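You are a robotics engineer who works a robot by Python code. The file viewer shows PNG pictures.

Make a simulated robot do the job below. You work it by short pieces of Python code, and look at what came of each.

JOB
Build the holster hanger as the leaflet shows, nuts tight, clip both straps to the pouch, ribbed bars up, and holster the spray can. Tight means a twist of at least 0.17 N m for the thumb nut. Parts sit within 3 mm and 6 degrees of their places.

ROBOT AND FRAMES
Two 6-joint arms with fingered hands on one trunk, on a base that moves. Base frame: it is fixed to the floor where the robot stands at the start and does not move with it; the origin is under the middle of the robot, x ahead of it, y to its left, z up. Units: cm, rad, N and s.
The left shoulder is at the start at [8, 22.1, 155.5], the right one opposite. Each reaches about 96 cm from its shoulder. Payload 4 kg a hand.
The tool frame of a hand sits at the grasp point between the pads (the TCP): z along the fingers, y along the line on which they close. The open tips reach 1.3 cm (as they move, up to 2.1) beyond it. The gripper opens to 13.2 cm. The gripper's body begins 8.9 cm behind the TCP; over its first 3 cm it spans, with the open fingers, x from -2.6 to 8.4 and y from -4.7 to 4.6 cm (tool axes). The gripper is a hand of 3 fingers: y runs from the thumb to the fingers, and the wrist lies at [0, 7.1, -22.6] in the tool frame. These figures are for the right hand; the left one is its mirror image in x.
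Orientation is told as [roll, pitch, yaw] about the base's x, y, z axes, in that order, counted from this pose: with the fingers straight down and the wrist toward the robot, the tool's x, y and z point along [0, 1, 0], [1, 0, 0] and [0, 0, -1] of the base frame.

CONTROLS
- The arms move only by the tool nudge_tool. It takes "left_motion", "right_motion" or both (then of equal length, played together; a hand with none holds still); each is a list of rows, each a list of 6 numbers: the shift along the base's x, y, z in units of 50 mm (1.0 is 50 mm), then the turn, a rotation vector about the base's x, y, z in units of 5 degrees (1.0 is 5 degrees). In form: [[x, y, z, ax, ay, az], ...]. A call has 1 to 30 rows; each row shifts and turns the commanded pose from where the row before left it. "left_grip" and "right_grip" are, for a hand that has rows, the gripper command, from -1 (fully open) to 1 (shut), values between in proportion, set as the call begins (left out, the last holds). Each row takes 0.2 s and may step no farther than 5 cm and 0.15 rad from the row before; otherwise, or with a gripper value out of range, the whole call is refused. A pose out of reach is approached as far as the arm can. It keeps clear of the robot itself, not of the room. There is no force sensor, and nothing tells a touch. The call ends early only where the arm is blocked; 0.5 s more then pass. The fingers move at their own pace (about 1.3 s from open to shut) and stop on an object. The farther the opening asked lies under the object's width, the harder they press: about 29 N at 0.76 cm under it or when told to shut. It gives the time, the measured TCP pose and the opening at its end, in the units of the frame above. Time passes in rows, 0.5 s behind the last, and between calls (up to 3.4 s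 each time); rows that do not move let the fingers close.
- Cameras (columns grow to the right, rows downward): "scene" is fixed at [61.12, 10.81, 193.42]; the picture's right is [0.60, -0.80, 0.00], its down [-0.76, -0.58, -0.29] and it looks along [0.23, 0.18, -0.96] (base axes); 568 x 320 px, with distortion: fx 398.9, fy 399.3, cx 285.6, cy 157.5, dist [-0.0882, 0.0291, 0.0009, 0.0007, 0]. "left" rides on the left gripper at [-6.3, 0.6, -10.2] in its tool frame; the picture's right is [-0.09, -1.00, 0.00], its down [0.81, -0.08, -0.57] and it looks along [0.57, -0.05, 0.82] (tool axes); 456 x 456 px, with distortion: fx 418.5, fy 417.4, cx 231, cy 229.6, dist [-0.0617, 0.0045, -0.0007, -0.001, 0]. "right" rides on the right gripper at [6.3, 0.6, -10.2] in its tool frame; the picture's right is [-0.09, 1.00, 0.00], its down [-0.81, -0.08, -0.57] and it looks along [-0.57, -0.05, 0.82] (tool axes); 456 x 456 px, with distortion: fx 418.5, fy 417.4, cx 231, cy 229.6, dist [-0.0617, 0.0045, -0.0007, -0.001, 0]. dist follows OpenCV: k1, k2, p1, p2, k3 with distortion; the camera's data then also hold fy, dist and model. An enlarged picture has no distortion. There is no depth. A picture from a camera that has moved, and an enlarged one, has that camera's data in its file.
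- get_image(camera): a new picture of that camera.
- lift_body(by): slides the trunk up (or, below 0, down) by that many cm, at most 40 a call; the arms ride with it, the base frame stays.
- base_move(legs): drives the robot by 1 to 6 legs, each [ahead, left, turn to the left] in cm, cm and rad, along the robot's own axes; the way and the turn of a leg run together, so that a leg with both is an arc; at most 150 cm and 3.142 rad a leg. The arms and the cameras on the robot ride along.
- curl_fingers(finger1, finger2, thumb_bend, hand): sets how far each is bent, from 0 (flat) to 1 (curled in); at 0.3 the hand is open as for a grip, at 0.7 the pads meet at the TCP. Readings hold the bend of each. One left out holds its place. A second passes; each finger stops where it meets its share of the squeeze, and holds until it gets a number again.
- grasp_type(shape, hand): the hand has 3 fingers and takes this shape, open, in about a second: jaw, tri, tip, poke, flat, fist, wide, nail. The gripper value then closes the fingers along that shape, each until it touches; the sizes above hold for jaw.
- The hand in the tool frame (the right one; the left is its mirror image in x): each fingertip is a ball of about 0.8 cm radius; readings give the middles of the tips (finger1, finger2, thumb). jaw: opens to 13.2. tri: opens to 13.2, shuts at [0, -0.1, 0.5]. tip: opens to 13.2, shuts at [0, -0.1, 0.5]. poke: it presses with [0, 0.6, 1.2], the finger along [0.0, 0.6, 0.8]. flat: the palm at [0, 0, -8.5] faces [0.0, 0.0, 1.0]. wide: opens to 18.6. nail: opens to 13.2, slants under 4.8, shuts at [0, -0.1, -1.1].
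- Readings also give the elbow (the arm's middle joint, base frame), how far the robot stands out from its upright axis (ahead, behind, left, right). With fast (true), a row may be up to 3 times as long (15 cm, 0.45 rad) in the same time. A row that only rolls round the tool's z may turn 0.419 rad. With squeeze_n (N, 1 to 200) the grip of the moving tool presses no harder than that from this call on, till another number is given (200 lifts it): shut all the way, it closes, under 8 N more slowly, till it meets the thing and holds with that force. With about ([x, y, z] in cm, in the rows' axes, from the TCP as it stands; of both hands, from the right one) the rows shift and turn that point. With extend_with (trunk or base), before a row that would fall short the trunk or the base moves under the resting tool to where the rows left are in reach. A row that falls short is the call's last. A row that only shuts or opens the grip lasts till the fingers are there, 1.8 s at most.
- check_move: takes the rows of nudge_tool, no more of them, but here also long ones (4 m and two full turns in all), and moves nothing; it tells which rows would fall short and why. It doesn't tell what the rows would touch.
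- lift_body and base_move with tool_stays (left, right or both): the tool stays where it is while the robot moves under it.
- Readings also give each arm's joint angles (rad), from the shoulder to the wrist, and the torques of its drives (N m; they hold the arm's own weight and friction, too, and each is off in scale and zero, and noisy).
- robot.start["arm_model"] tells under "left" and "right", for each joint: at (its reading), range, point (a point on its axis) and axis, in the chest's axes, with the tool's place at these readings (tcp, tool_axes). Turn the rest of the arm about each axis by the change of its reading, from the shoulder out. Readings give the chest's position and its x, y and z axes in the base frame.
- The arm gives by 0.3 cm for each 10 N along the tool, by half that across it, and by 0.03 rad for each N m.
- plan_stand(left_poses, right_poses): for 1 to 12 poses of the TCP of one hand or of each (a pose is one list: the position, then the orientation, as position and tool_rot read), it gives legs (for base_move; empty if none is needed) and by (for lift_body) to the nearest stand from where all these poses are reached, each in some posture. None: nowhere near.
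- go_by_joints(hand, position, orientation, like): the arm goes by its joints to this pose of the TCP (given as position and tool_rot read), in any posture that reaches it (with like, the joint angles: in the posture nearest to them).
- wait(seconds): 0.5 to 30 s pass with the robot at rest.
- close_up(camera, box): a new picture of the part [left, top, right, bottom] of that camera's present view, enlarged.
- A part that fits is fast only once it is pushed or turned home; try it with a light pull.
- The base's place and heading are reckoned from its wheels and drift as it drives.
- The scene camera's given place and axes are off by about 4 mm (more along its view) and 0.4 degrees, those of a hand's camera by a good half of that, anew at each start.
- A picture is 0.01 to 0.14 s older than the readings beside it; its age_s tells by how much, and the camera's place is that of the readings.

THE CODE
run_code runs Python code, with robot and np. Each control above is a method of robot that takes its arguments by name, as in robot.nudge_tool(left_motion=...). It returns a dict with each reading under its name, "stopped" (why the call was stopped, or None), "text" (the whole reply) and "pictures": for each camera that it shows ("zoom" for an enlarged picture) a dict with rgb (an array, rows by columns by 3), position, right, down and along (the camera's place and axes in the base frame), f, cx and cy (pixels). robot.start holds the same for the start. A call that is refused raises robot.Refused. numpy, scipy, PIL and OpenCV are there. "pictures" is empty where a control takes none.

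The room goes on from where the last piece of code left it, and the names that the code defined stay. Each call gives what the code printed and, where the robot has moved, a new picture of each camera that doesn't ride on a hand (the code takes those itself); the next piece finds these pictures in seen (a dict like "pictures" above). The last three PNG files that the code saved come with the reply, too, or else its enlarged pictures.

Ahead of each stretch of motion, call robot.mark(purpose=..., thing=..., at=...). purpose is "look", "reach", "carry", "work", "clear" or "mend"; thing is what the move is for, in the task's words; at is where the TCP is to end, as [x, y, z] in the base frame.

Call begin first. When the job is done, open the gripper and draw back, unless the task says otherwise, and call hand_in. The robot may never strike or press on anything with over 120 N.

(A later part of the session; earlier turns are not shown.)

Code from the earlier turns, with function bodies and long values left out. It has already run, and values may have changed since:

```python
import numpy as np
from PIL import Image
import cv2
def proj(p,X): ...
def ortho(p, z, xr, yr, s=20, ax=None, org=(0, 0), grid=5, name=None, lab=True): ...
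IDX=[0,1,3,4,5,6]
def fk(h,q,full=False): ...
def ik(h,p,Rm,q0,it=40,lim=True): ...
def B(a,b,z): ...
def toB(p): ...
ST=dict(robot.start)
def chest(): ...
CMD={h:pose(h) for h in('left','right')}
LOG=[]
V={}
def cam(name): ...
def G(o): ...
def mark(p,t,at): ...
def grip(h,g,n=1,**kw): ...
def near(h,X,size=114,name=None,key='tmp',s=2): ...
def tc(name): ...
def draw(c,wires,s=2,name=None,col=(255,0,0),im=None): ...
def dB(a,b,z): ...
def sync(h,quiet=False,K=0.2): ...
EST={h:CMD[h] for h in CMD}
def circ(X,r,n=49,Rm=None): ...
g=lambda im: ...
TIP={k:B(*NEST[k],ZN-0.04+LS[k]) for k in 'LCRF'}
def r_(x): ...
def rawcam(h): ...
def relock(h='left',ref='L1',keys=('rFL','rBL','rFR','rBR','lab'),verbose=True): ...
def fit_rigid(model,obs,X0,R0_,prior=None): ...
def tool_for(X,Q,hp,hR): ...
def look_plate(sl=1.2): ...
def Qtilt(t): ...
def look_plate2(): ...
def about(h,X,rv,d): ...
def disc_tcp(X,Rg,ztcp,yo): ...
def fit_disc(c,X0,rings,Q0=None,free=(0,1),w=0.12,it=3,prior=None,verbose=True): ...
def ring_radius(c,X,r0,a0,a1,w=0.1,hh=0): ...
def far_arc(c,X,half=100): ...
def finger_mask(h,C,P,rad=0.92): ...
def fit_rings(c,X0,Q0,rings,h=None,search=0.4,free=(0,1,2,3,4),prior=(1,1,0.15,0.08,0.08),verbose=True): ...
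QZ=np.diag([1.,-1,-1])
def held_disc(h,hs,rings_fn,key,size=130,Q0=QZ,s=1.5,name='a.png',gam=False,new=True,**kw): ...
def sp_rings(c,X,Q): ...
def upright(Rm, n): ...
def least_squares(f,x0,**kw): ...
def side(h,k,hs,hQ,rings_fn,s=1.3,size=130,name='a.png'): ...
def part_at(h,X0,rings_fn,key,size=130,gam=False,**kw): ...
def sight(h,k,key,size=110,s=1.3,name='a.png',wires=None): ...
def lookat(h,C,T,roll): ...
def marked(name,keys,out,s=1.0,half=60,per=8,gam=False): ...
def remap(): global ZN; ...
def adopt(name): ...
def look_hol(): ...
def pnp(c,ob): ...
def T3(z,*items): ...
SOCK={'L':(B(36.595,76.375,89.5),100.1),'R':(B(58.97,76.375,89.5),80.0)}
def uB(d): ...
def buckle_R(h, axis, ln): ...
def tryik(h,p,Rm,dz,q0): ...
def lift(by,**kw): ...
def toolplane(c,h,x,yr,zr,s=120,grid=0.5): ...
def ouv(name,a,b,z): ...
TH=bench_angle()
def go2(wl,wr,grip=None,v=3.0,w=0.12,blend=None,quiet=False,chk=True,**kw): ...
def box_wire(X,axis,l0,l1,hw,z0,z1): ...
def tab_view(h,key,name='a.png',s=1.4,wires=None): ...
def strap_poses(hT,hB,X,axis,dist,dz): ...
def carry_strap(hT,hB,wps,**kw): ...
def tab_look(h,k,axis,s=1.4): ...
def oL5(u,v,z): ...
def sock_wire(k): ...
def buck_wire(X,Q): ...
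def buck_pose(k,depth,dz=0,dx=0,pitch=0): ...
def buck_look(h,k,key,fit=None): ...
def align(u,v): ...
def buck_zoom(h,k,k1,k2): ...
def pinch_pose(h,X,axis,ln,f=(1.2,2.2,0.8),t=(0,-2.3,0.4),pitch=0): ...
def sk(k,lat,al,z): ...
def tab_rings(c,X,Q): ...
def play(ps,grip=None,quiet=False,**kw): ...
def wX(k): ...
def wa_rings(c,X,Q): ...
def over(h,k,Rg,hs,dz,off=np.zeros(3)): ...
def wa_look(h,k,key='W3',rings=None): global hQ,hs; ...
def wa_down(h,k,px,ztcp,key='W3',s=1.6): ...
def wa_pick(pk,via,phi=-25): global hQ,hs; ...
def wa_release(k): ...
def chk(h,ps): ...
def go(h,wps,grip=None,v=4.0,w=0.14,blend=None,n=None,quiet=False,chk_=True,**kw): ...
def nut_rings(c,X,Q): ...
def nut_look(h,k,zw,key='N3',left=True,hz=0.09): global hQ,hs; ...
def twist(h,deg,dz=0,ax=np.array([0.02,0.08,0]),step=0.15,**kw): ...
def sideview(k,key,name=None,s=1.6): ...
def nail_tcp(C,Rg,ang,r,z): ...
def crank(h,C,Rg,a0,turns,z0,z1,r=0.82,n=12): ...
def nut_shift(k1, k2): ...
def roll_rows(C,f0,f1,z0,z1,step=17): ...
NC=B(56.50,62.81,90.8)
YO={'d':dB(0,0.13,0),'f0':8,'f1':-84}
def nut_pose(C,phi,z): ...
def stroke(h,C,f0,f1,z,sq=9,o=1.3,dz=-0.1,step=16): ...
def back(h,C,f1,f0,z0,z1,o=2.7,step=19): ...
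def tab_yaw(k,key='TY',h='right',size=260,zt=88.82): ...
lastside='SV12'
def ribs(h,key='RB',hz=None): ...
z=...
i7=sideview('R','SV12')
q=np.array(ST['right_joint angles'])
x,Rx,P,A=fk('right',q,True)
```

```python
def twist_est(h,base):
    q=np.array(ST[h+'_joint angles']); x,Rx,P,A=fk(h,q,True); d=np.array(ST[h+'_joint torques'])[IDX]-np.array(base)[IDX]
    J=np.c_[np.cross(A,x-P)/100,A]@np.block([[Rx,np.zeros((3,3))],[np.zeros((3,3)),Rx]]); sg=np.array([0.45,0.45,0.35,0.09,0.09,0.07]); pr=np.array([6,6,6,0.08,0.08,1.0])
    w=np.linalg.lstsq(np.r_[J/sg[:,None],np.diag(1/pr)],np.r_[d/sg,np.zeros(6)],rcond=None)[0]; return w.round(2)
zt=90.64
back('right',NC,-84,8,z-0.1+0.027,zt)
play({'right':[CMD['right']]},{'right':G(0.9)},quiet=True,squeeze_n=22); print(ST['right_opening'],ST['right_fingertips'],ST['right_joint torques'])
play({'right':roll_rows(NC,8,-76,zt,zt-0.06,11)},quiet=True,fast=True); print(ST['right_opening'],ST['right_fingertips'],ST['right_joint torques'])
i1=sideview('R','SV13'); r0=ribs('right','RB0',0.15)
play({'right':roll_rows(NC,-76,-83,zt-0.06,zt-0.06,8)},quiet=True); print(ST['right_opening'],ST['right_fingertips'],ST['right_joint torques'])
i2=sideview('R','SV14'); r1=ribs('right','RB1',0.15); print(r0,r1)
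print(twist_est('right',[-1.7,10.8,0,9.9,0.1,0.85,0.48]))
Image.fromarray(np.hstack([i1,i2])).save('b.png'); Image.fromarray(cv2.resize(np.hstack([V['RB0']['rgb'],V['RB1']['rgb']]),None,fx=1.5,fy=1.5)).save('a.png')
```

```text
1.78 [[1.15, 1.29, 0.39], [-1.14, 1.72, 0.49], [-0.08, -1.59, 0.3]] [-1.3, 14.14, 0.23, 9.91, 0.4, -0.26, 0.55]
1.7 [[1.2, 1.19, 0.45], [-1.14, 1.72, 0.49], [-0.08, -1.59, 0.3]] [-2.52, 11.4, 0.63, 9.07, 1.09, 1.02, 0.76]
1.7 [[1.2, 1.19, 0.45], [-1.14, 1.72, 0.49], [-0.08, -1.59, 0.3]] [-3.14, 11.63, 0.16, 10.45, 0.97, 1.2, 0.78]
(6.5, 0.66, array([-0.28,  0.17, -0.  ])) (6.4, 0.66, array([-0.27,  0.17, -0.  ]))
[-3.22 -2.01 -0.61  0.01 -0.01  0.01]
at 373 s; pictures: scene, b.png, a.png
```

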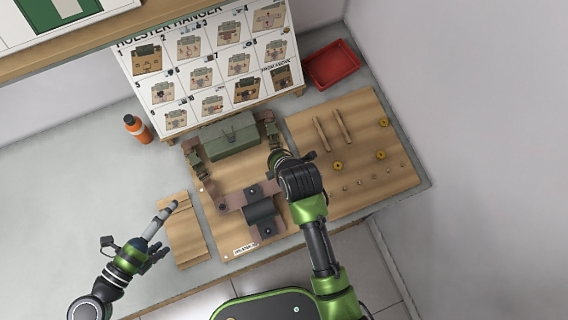

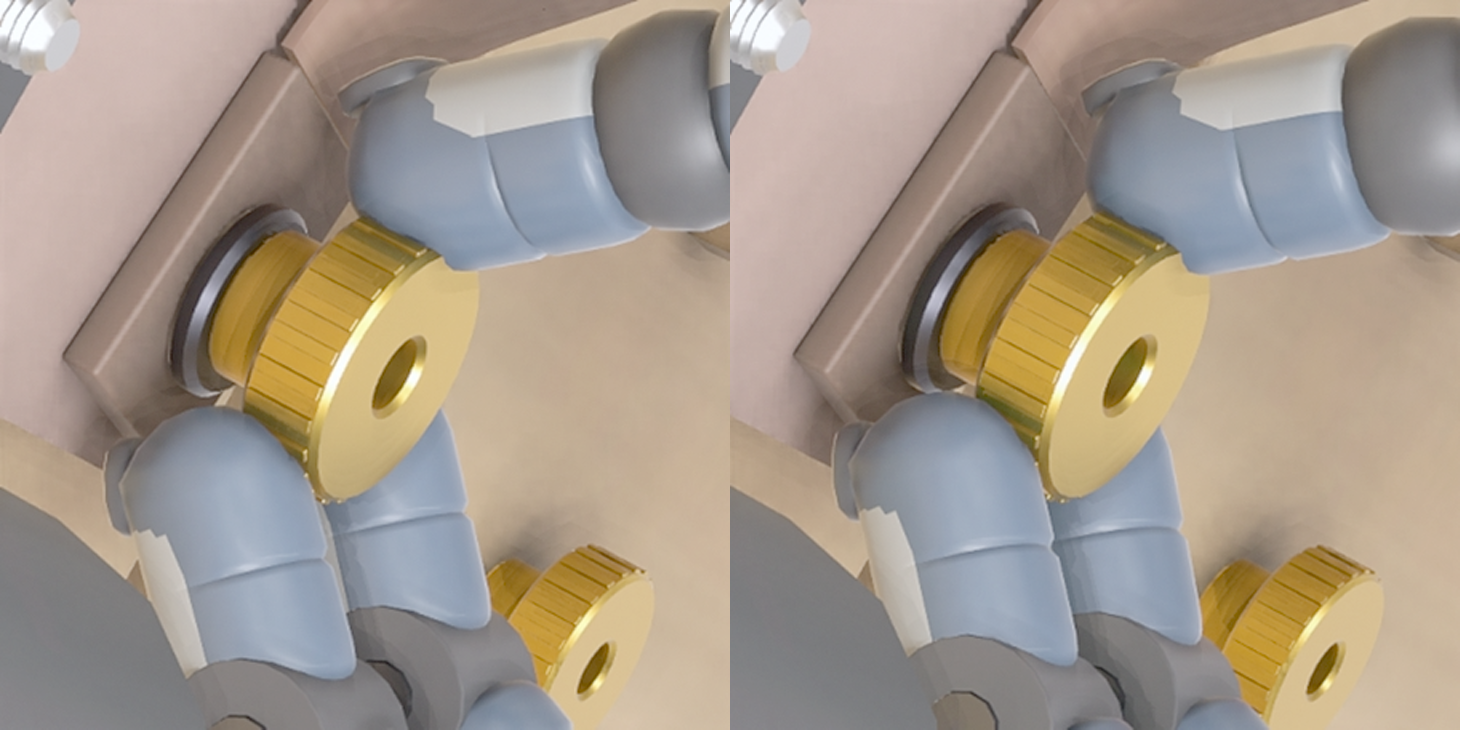

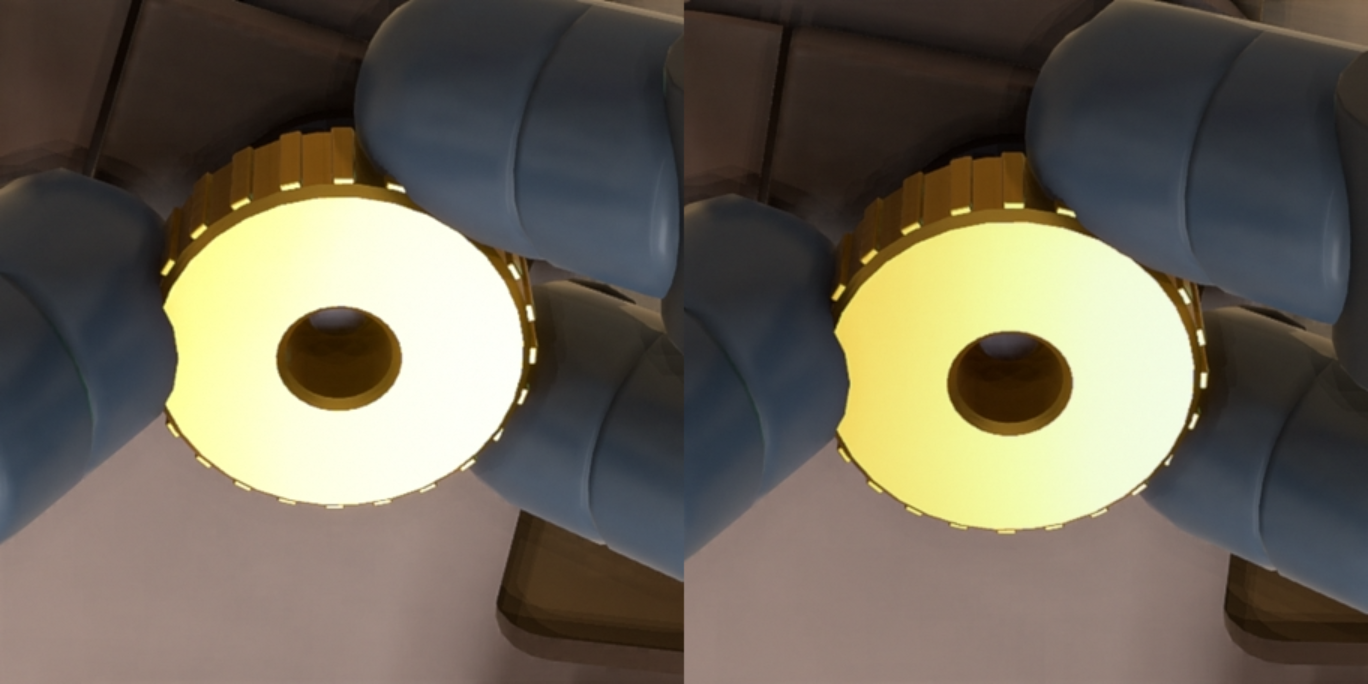

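```python
def centre(h,ztop,key='RB'):
    sync(h,True,K=0); p,Rm=CMD[h]; h0=np.array([0.0,0.09,p[2]-ztop]); near(h,p+Rm@h0,150,key=key); c=tc(key)
    X,Q=fit_rings(c,h0,QZ,nut_rings(c,h0,QZ),h=h,free=(0,1),search=0.35,verbose=False); return X
def firm(h,C,f0,f1,z,sq=22,o=0.9,dz=-0.06,step=14):
    play({h:[nut_pose(C,f0,z)]+roll_rows(C,f0,f1,z,z+dz,step)},{h:G(o)},quiet=True,fast=True,squeeze_n=sq)
BASE_R=[-1.7,10.8,0,9.9,0.1,0.85,0.48]
NC=NC+dB(-0.03,-0.12,0); YO.update(d=dB(0.03,0.22,0),f0=0.5,f1=-82)
prev=r1[0]; fe=-83
for i in range(3):
    back('right',NC,fe,0.5,zt-0.06,zt); X=centre('right',90.47); print('open centre',X.round(2))
    firm('right',NC,0.5,-82,zt); fe=-82; r=ribs('right','RB1',0.15); w=twist_est('right',BASE_R)
    print(ST['right_fingertips'],ST['right_joint torques'],'w',w,'ribs',r,'shift',round((r[0]-prev)%15,1)); prev=r[0]
    if w[5]>0.15: break
i2=sideview('R','SV14'); Image.fromarray(np.hstack([i2,cv2.resize(V['RB1']['rgb'],i2.shape[:2])])).save('b.png')
```

```text
open centre [-0.05  0.08  0.17]
[[1.22, 1.68, 0.52], [-1.15, 1.54, 0.5], [0.03, -1.62, 0.31]] [-0.41, 13.36, -0.22, 10.36, -0.51, 1.38, 0.2] w [ 3.13 -1.73 -1.1  -0.04 -0.01 -0.01] ribs (-2.3, 0.65, array([ 0.05,  0.21, -0.07])) shift 6.3
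open centre [0.   0.12 0.17]
[[1.19, 1.18, 0.39], [-1.19, 1.65, 0.58], [-0.02, -1.46, 0.17]] [-3.69, 12.17, 0.53, 9.68, 1.17, 0.99, 0.94] w [-4.25 -2.07 -0.14 -0.04 -0.01  0.08] ribs (4.5, 0.25, array([-0.29,  0.19,  0.11])) shift 6.8
open centre [-0.04  0.06  0.17]
[[1.22, 1.34, 0.24], [-1.29, 1.74, 0.57], [0.01, -1.47, 0.19]] [-1.88, 10.5, 0.11, 10.84, 0.37, 0.86, 0.75] w [-1.33  0.7  -1.87  0.03 -0.    0.2 ] ribs (1.3, 0.64, array([-0.16,  0.24,  0.06])) shift 11.8
at 385 s; pictures: scene, b.png
```

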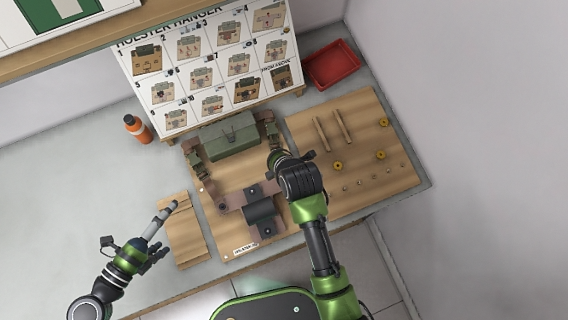

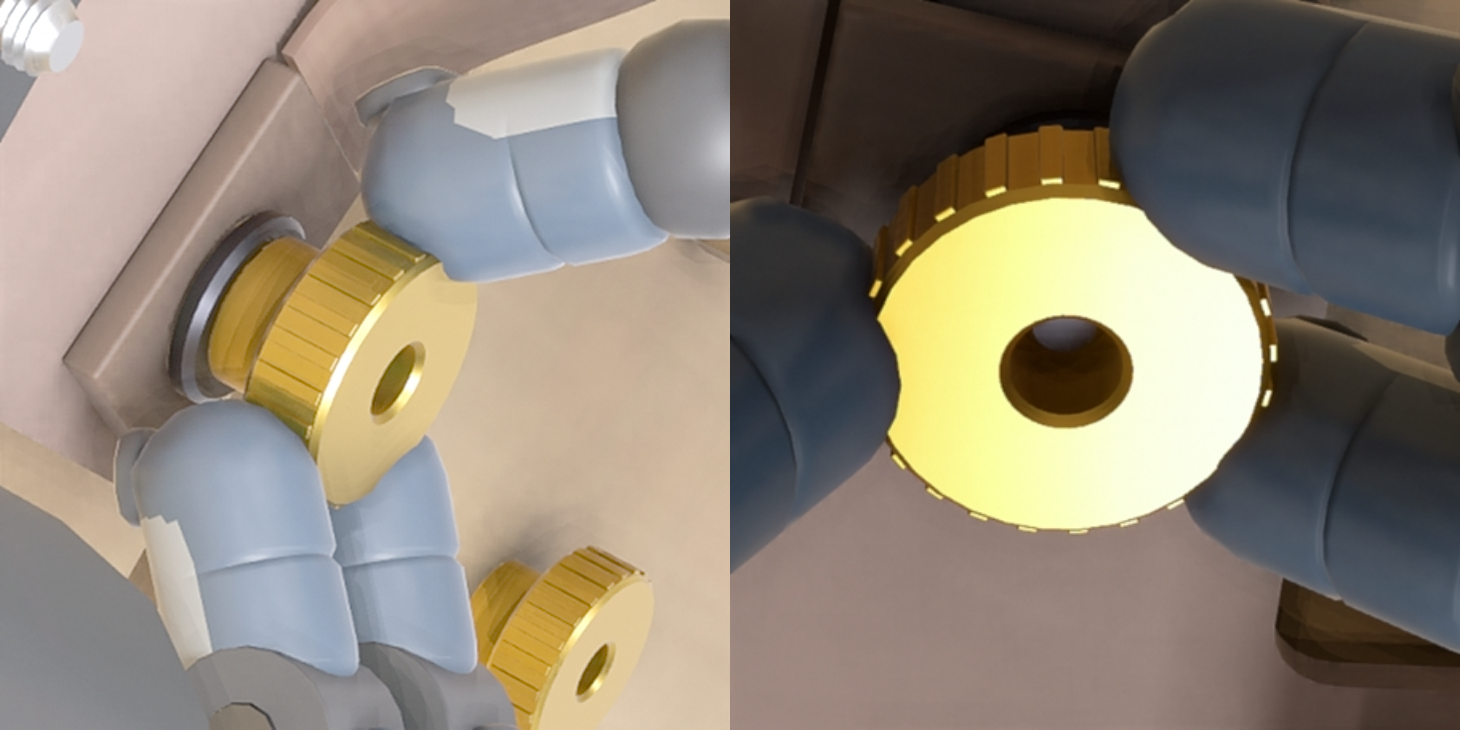

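```python
back('right',NC,-82,-35,zt-0.06,zt); b0=ST['right_joint torques']; X=centre('right',90.47); print('open centre',X.round(2)); i0=sideview('R','SV13')
firm('right',NC,-35,-75,zt,sq=29,o=0.6,step=8); t1=ST['right_joint torques']; r0=ribs('right','RB0',0.15); i1=sideview('R','SV13'); print(ST['right_fingertips'],t1,r0)
play({'right':roll_rows(NC,-75,-82,zt-0.06,zt-0.06,8)},quiet=True); t2=ST['right_joint torques']; r1=ribs('right','RB1',0.15); i2=sideview('R','SV14'); print(ST['right_fingertips'],t2,r1)
print(twist_est('right',BASE_R))
Image.fromarray(np.hstack([i1,i2])).save('b.png'); Image.fromarray(cv2.resize(np.hstack([V['RB0']['rgb'],V['RB1']['rgb']]),None,fx=1.5,fy=1.5)).save('a.png')
```

```text
open centre [-0.13  0.15  0.17]
[[1.22, 1.37, 0.45], [-1.2, 1.64, 0.53], [0.03, -1.45, 0.32]] [-1.97, 10.18, 0.07, 10.24, 0.52, 0.83, 0.85] (6.0, 0.65, array([-0.12,  0.22,  0.01]))
[[1.22, 1.37, 0.45], [-1.2, 1.64, 0.53], [0.03, -1.45, 0.32]] [-2.67, 11.34, 0.13, 10.16, 0.6, 0.83, 0.87] (5.7, 0.65, array([-0.12,  0.22,  0.02]))
[-2.38 -0.16 -1.15 -0.01  0.    0.22]
at 389 s; pictures: scene, b.png, a.png
```

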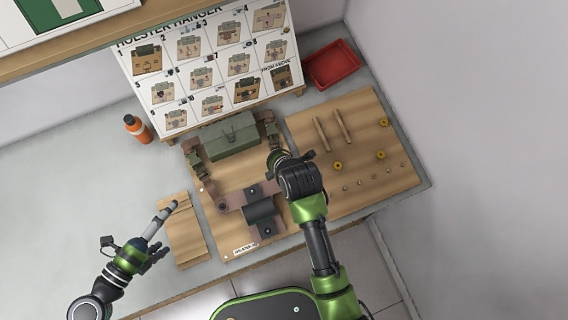

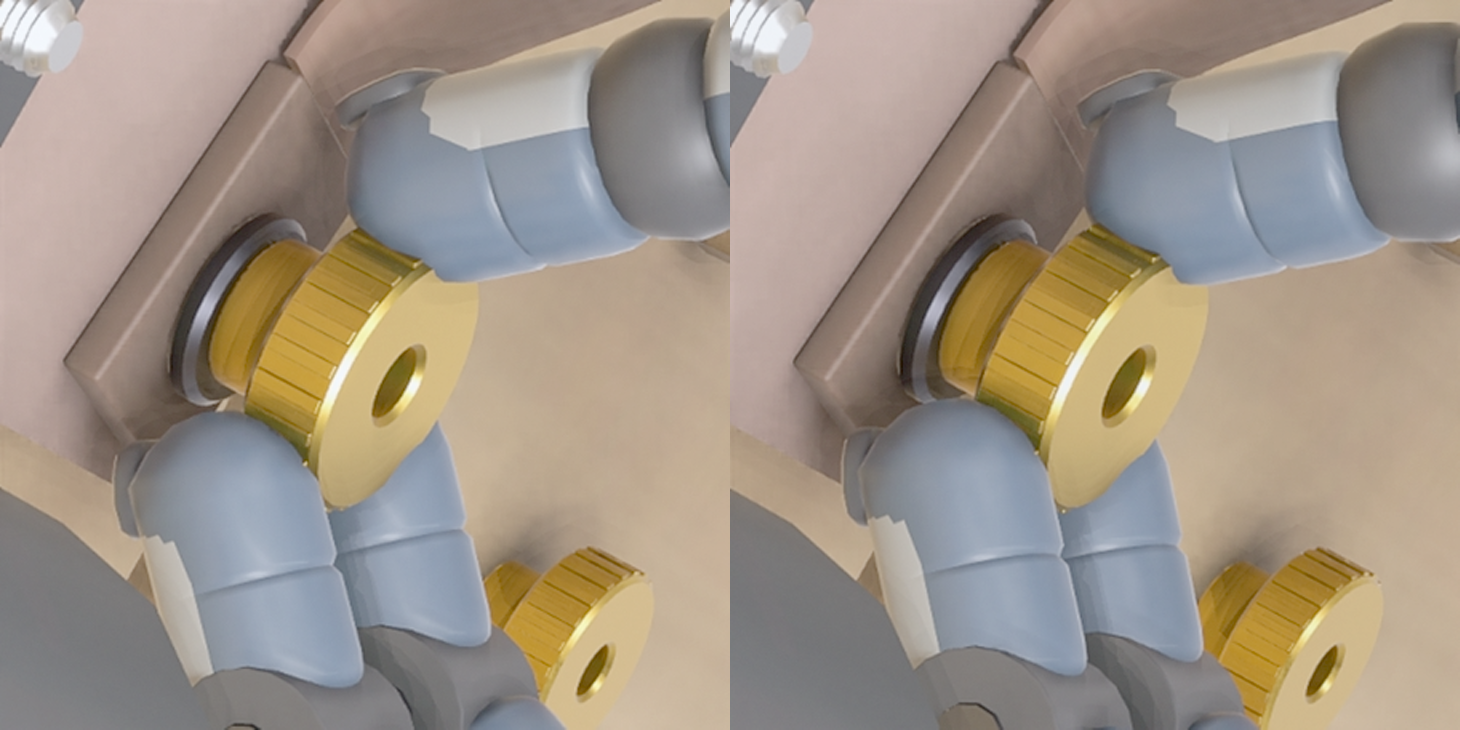

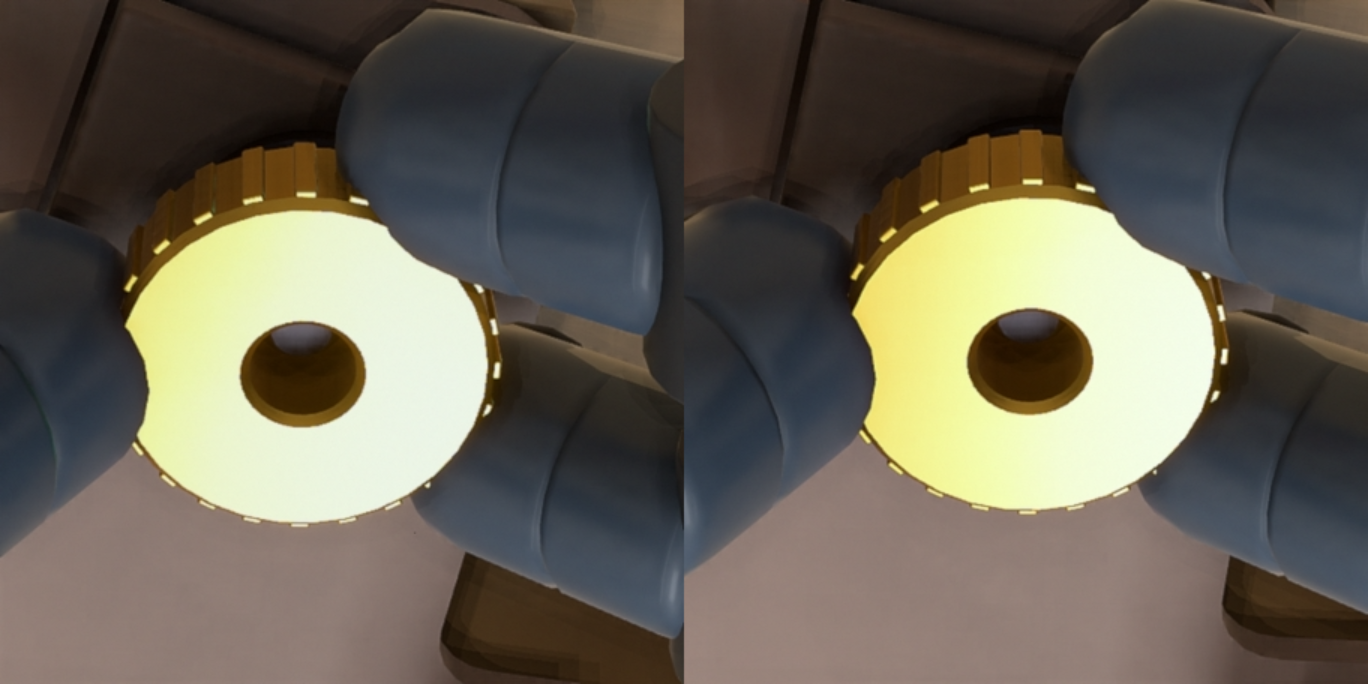

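```python
def west(h,loaded,base):
    q=np.array(ST[h+'_joint angles']); x,Rx,P,A=fk(h,q,True); d=np.array(loaded)[IDX]-np.array(base)[IDX]
    J=np.c_[np.cross(A,x-P)/100,A]@np.block([[Rx,np.zeros((3,3))],[np.zeros((3,3)),Rx]]); sg=np.array([0.45,0.45,0.35,0.09,0.09,0.07]); pr=np.array([6,6,6,0.08,0.08,1.0])
    return np.linalg.lstsq(np.r_[J/sg[:,None],np.diag(1/pr)],np.r_[d/sg,np.zeros(6)],rcond=None)[0].round(2)
grip('right',G(2.7),1); b1=ST['right_joint torques']; print(b1)
print(west('right',np.mean([t1,t2],0),b1),west('right',np.mean([t1,t2],0),BASE_R))
i2=sideview('R','SV15'); Image.fromarray(i2).save('b.png')
```

```text
open 2.68 bend [0.64, 0.62, 0.62] tips [[1.21, 1.89, 0.39], [-1.23, 2.1, 0.54], [-0.06, -1.93, 0.19]]
[-1.6, 10.23, -0.2, 9.46, 0.32, 0.7, 0.41]
[-1.6  -0.11 -1.72  0.    0.02  0.41] [-2.16  0.04 -0.82  0.01 -0.01  0.24]
at 390 s; pictures: scene, b.png
```

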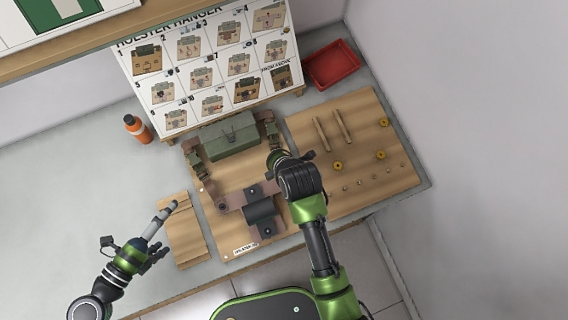

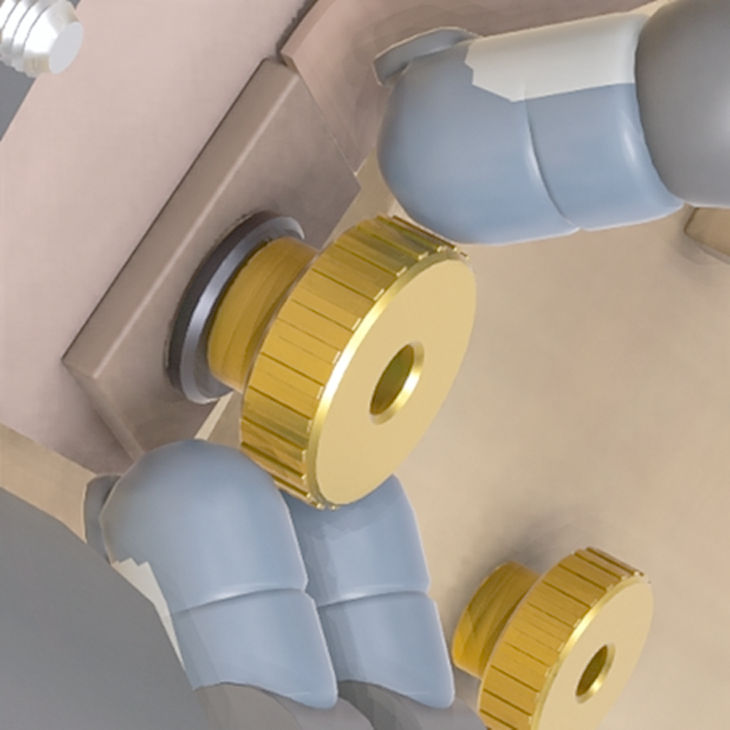

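```python
play({'right':roll_rows(NC,-82,-22,zt-0.06,zt,19)},quiet=True,fast=True)
firm('right',NC,-22,-82,zt,sq=29,o=0.6,step=10); t1=ST['right_joint torques']; r0=ribs('right','RB0',0.15); print(ST['right_fingertips'],t1,r0)
print(west('right',t1,BASE_R))
i1=sideview('R','SV13'); Image.fromarray(np.hstack([i2,i1])).save('b.png')
```

```text
[[1.2, 1.34, 0.25], [-1.16, 1.71, 0.45], [0.01, -1.46, 0.23]] [-2.7, 11.47, -0.26, 9.23, 0.9, 0.61, 0.82] (6.9, 0.65, array([-0.27,  0.22,  0.13]))
[-3.21 -0.29  0.06 -0.05 -0.04  0.03]
at 394 s; pictures: scene, b.png
```

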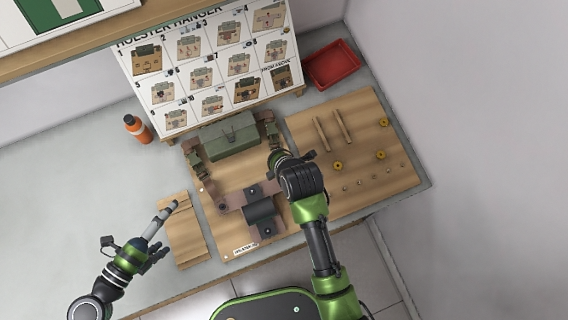

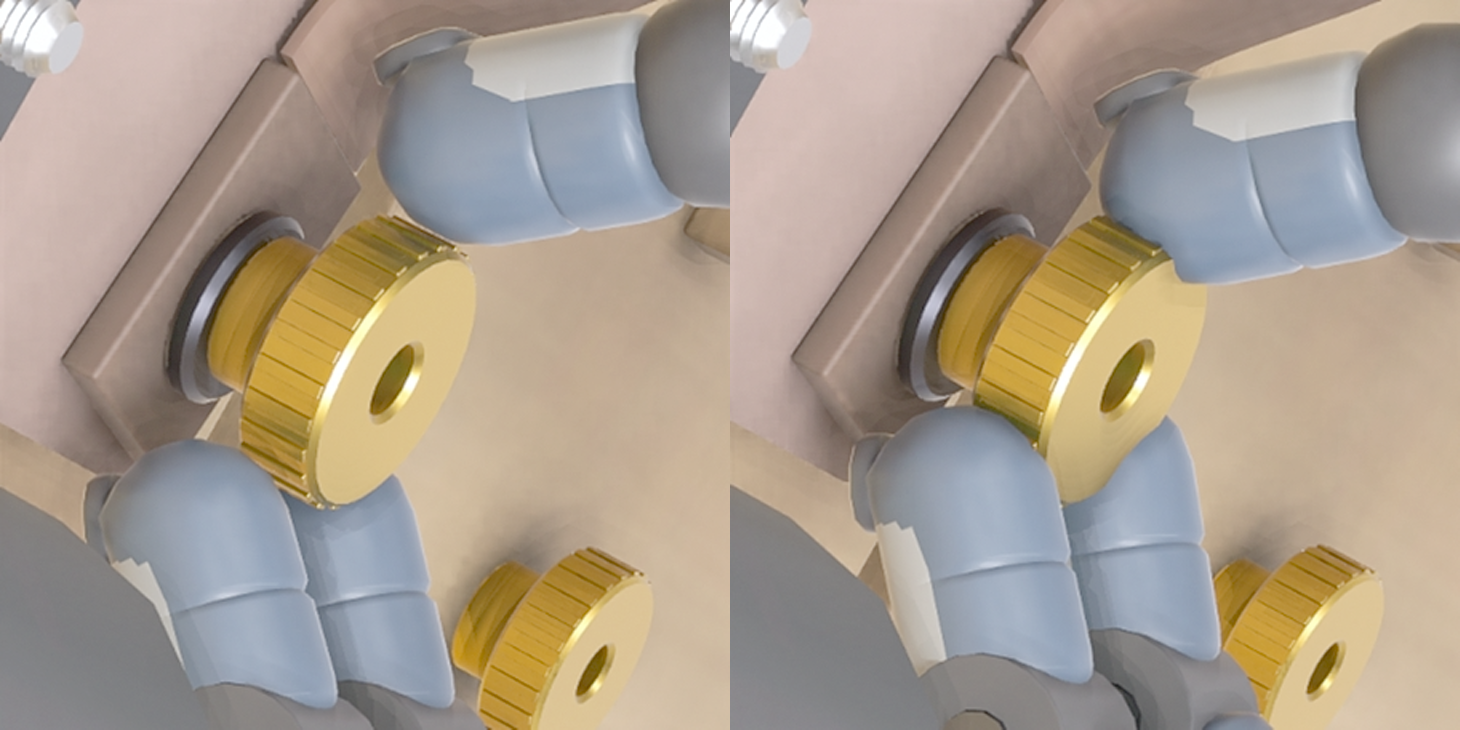

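```python
def hole_view(key,h='right',hz=0.15):
    c=tc(key); h0=np.array([-0.1,0.15,hz]); X,Q=fit_rings(c,h0,QZ,nut_rings(c,h0,QZ),h=h,free=(0,1),search=0.35,verbose=False)
    uv=proj(c,X); s=5; im=np.clip(255*(c['rgb']/255.)**0.45,0,255).astype(np.uint8)
    M=np.array([[s,0,250-s*uv[0]],[0,s,250-s*uv[1]]]); im=cv2.warpAffine(im,M,(500,500),flags=cv2.INTER_CUBIC)
    for y in range(0,500,50): cv2.line(im,(245,y),(255,y),(0,255,0),1)
    return im
Image.fromarray(np.hstack([hole_view(k) for k in('N7','RB1','RB0')])).save('a.png'); print(V['N7']['f'],V['RB0']['f'])
```

```text
1262.1 1262.1
at 394 s; pictures: a.png
```

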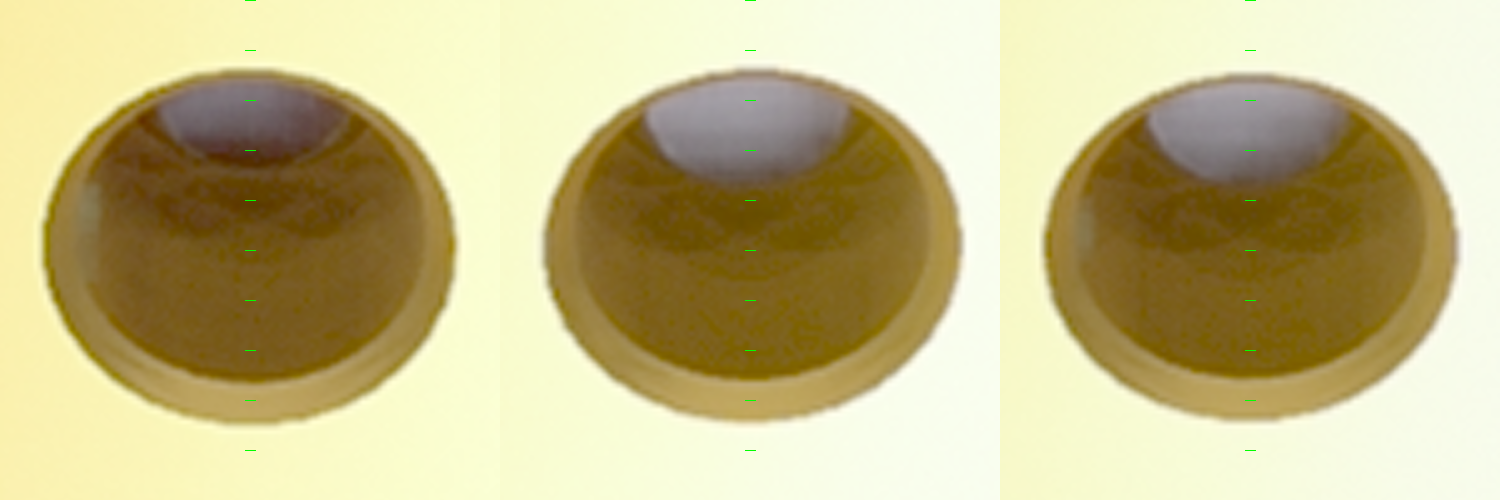

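```python
play({'right':roll_rows(NC,-82,-86.5,zt-0.06,zt-0.06,8)},quiet=True); t2=ST['right_joint torques']; r1=ribs('right','RB1',0.15); i2=sideview('R','SV14'); print(ST['right_fingertips'],t2,r1)
print([l for l in LOG[-1].split('\n') if 'turn' in l or 'rot' in l])
Image.fromarray(np.hstack([i1,i2])).save('b.png')
```

```text
[[1.2, 1.12, 0.24], [-1.16, 1.71, 0.45], [0.01, -1.46, 0.23]] [-4.33, 10.81, 0.4, 10.35, 1.44, 0.58, 1.13] (0.8, 0.2, array([-0.12,  0.15, -0.12]))
['left_tool_rot: [0.016, 0.822, -3.009]', 'right_tool_rot: [0.001, -0.004, -2.008]', "right joints allow a turn about the tool's z of: [0.0, -1.745]"]
at 395 s; pictures: scene, b.png
```

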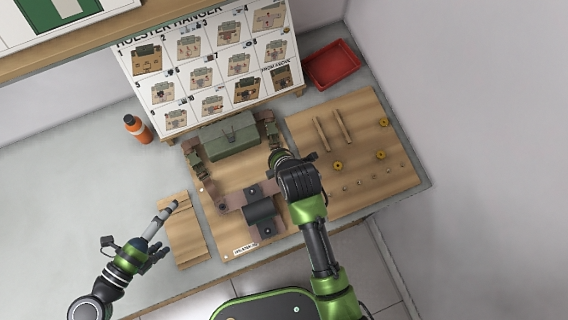

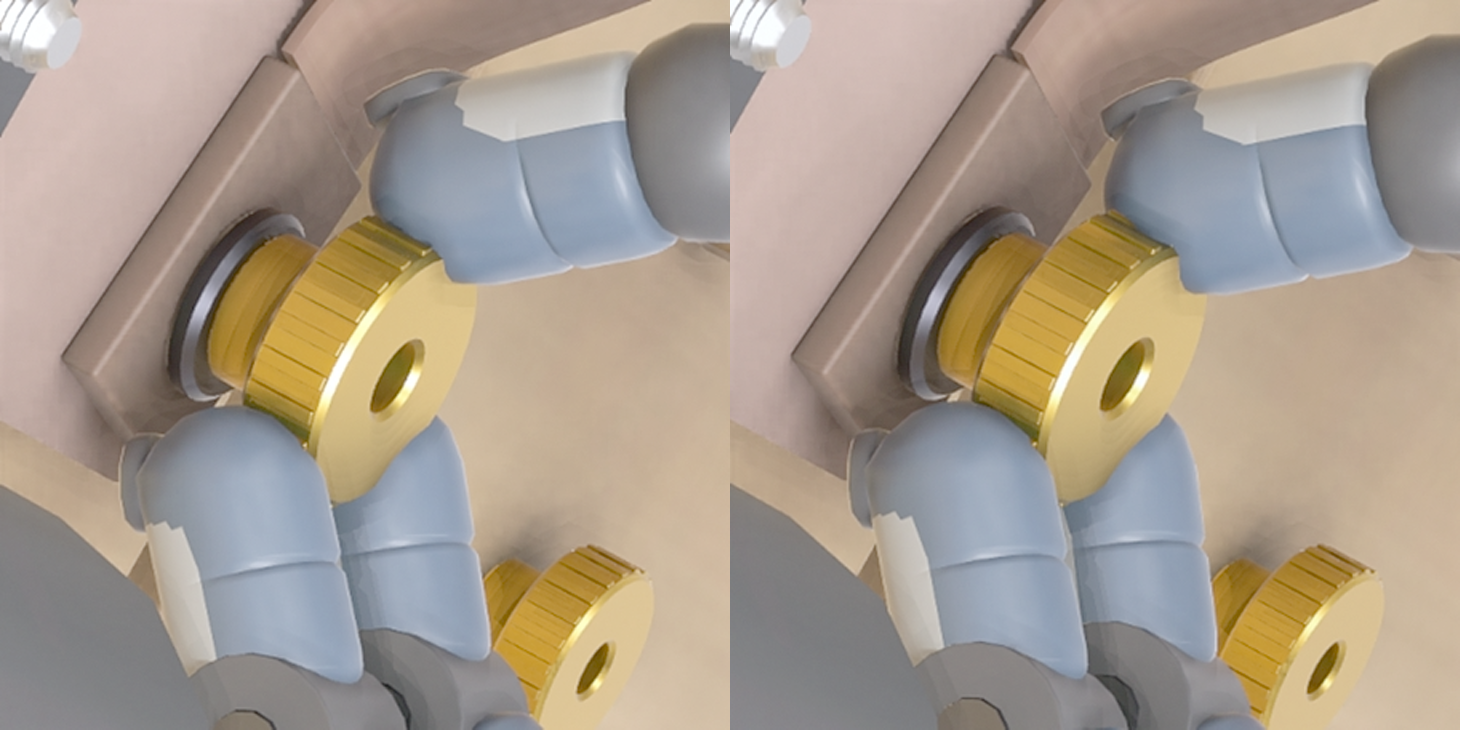

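```python
def side_phase(key,k,ztop,ar=(150,215),show=False):
    c=cam(key); X0=TIP[k].copy(); X0[2]=ztop
    im=c['rgb'].astype(np.float32)
    # centre from the hole's ring, found by search over the picture plane
    gm=np.sqrt((cv2.Sobel(cv2.GaussianBlur(im,(0,0),1),-1,1,0)**2+cv2.Sobel(cv2.GaussianBlur(im,(0,0),1),-1,0,1)**2).sum(-1)); gm=cv2.GaussianBlur(np.sqrt(gm),(0,0),1)
    an=np.radians(np.arange(0,360,6)); ring=np.r_[np.c_[0.36*np.cos(an),0.36*np.sin(an),0*an-0.02],np.array([1.2*uB(a) for a in np.arange(ar[0],ar[1],3)])]
    uv0=proj(c,X0+ring); best=(-1,0,0)
    for du in np.arange(-45,45,0.5):
        for dv in np.arange(-45,45,0.5):
            uv=(uv0+[du,dv]).round().astype(int).clip(0,455); sc=gm[uv[:,1],uv[:,0]].sum()
            if sc>best[0]: best=(sc,du,dv)
    off=np.array(best[1:]); a=np.arange(ar[0],ar[1],0.25); I=0
    for dz in np.linspace(0.2,0.6,9):
        uv=(proj(c,X0+np.array([1.25*uB(x) for x in a])-[0,0,dz])+off).astype(np.float32); I=I+cv2.remap(im.sum(-1),uv[None,:,0],uv[None,:,1],cv2.INTER_LINEAR)[0]
    I=I-cv2.GaussianBlur(I[None],(0,0),12)[0]
    return a,I,off
import itertools
A1=side_phase('SV13','R',90.47); A2=side_phase('SV14','R',90.47); A3=side_phase('SV15','R',90.47)
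def lag(A1,A2):
    sc=[(np.corrcoef(A1[1][40:-40],np.roll(A2[1],s_)[40:-40])[0,1],s_*0.25) for s_ in range(-29,31)]; m=max(sc); return round(m[1],2),round(m[0],2)
print(A1[2],A2[2],A3[2],'turn cw',lag(A1,A2),lag(A3,A1))
Image.fromarray(np.hstack([cv2.resize(g(V[k]['rgb'])[120:330,130:320],None,fx=3.5,fy=3.5,interpolation=cv2.INTER_CUBIC) for k in('SV13','SV14')])).save('a.png')
```

```text
[ 9.5 -4.5] [ 9.5 -5.5] [ 8.  -0.5] turn cw (-0.5, np.float64(0.99)) (0.75, np.float64(0.97))
at 395 s; pictures: a.png
```

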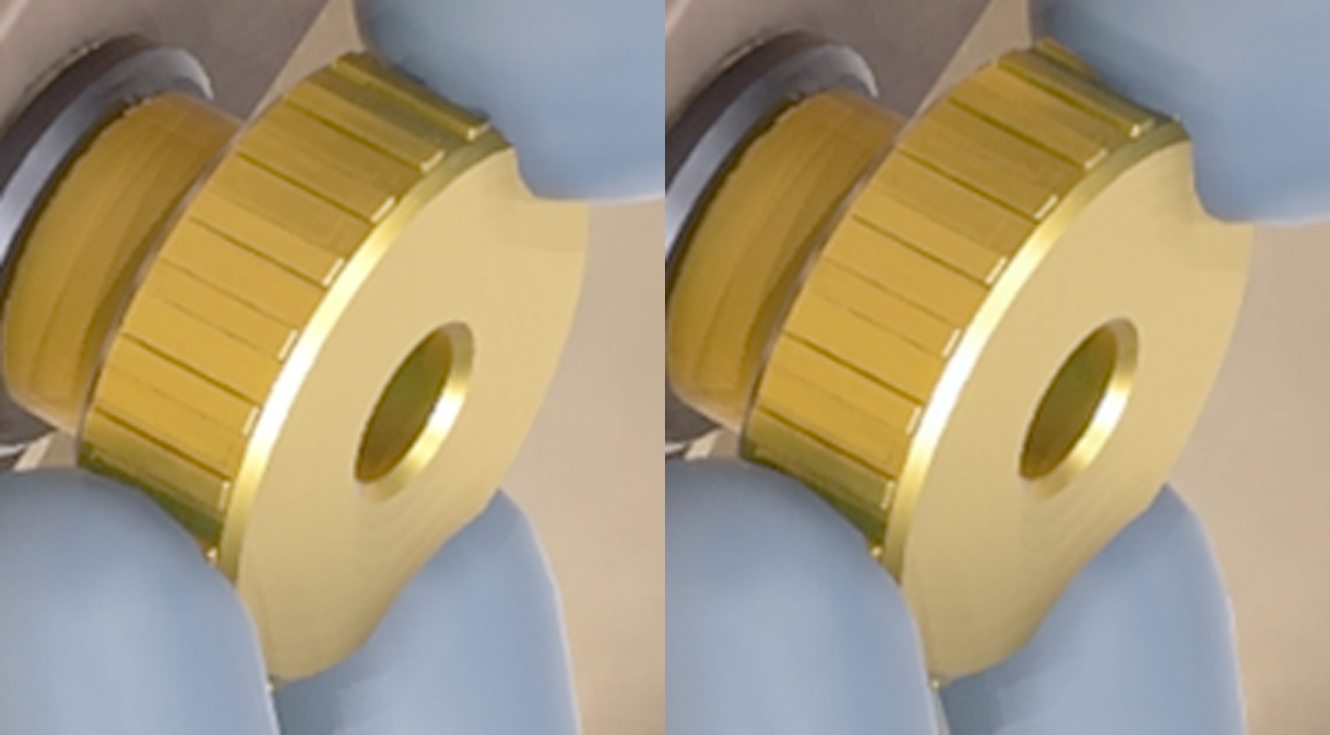

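```python
mark('clear','thumb nut',CMD['right'][0]+[0,0,2])
grip('right',G(3.0),1)
sync('left',True,K=0); near('left',B(45,57.8,91),150,key='HL'); c=cam('HL'); c['rgb']=g(c['rgb'])
def hol(a,R=2.6,zc=90.8,bc=57.82):
    an=np.radians(np.arange(0,181,10)); return np.array([B(a,bc+R,88.6)]+[B(a,bc+R*np.cos(x),zc+R*np.sin(x)) for x in an]+[B(a,bc-R,88.6)])
draw(c,[hol(43.7),hol(51.6),circ(TIP['C'],0.2),circ(TIP['F'],0.2)],s=2.2,name='a.png');
```

```text
open 2.78 bend [0.65, 0.61, 0.62] tips [[1.22, 1.8, 0.32], [-1.18, 2.21, 0.51], [0.0, -1.85, 0.33]]
at 396 s; pictures: scene, a.png
```

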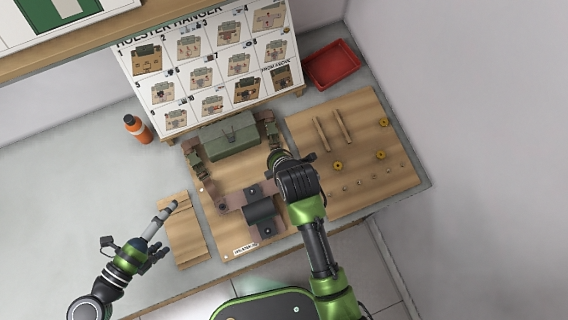

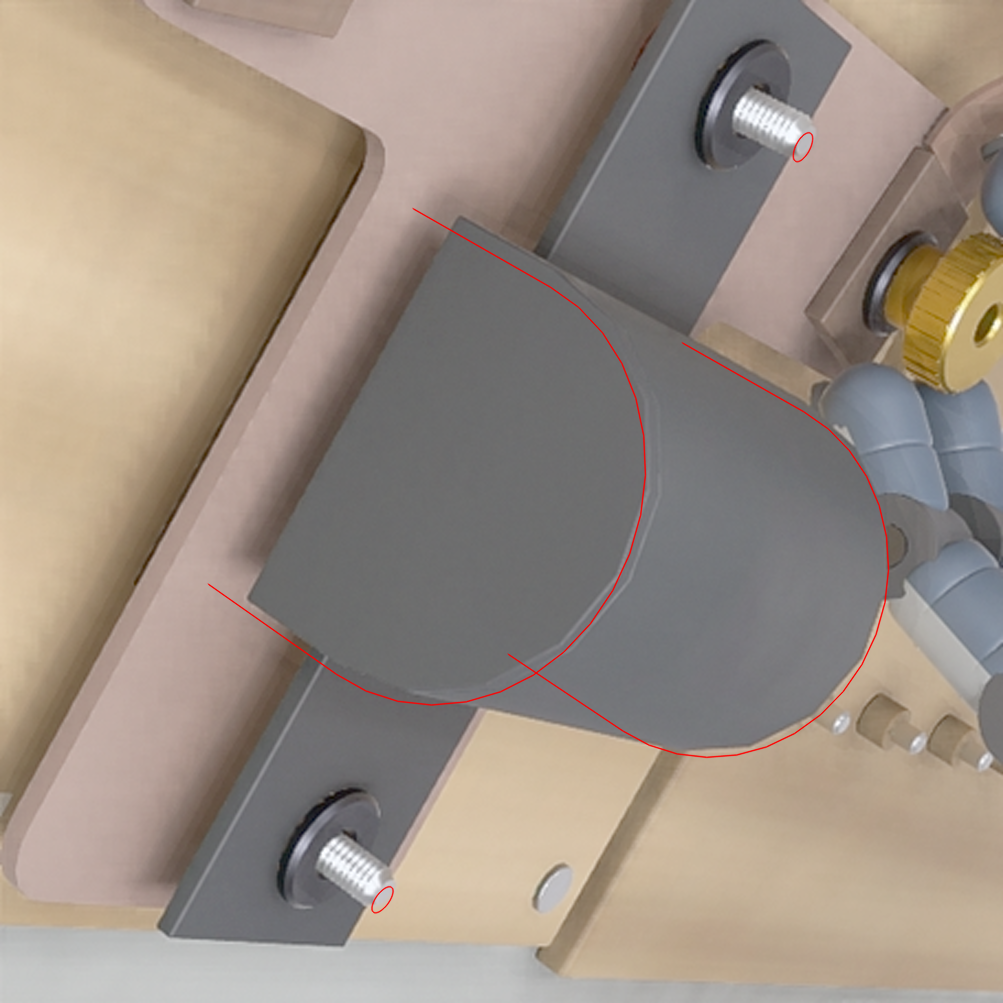

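```python
def finger_pts(yt,yf):
    P=[]
    for s_ in np.arange(0,4.7,0.3):
        P.append((0,-yt-0.643*s_,0.38-0.766*s_,0.83+0.1*min(s_,1)))
        for x in(-1.22,1.22): P.append((x,yf+0.643*s_,0.5-0.766*s_,0.83+0.1*min(s_,1)+(0.1 if 1.5<s_<2.8 else 0)))
    return np.array(P)
def hol_clear(t,Rg,yt=2.15,yf=2.05):
    F=finger_pts(yt,yf); X=toB(t+F[:,:3]@Rg.T); d=np.hypot(X[:,1]-57.82,np.maximum(X[:,2]-90.8,0))-2.6; da=np.maximum(0,np.maximum(43.7-X[:,0],X[:,0]-51.6))
    return (np.hypot(np.maximum(d,0),da)+np.minimum(d,0)*(da==0)-F[:,3]).min()
YO['d']=np.zeros(3)
for ztcp in (92.1,91.65,91.35):
    print(ztcp,[(f,round(hol_clear(*nut_pose(TIP['C'],f,ztcp)),2)) for f in(-90,-60,-45,-35,-25,-15,30,40,50,60,70,90)])
q=np.array(ST['right_joint angles'])
for dz in (0,4,8,13.2):
    out=[]
    for k,z in(('C',91.7),('F',91.7),('L',91.0)):
        ok=[]; qq=np.array([0,0.1,0,1.7,0.6,-1.46,2.1])
        for f in range(-40,130,4):
            t,Rg=nut_pose(TIP[k],f,z); cp,cR=chest(); q2,e=ik('right',cR.T@(t-cp-[0,0,dz]),cR.T@Rg,qq,100)
            if e>0.03: break
            qq=q2; ok.append(f)
        out.append((k,max(ok)))
    print(dz,out)
```

```text
92.1 [(-90, np.float64(-0.31)), (-60, np.float64(-0.46)), (-45, np.float64(-0.28)), (-35, np.float64(-0.07)), (-25, np.float64(0.22)), (-15, np.float64(0.53)), (30, np.float64(0.97)), (40, np.float64(0.58)), (50, np.float64(0.24)), (60, np.float64(-0.02)), (70, np.float64(-0.21)), (90, np.float64(-0.35))]
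91.65 [(-90, np.float64(-0.6)), (-60, np.float64(-0.75)), (-45, np.float64(-0.56)), (-35, np.float64(-0.32)), (-25, np.float64(-0.01)), (-15, np.float64(0.38)), (30, np.float64(0.79)), (40, np.float64(0.36)), (50, np.float64(-0.0)), (60, np.float64(-0.28)), (70, np.float64(-0.48)), (90, np.float64(-0.64))]
91.35 [(-90, np.float64(-0.8)), (-60, np.float64(-0.93)), (-45, np.float64(-0.71)), (-35, np.float64(-0.47)), (-25, np.float64(-0.14)), (-15, np.float64(0.26)), (30, np.float64(0.67)), (40, np.float64(0.22)), (50, np.float64(-0.16)), (60, np.float64(-0.46)), (70, np.float64(-0.67)), (90, np.float64(-0.83))]
0 [('C', 20), ('F', 16), ('L', 36)]
4 [('C', 32), ('F', 24), ('L', 48)]
8 [('C', 44), ('F', 36), ('L', 64)]
13.2 [('C', 128), ('F', 52), ('L', 128)]
at 396 s; pictures: none, as the robot has not moved
```

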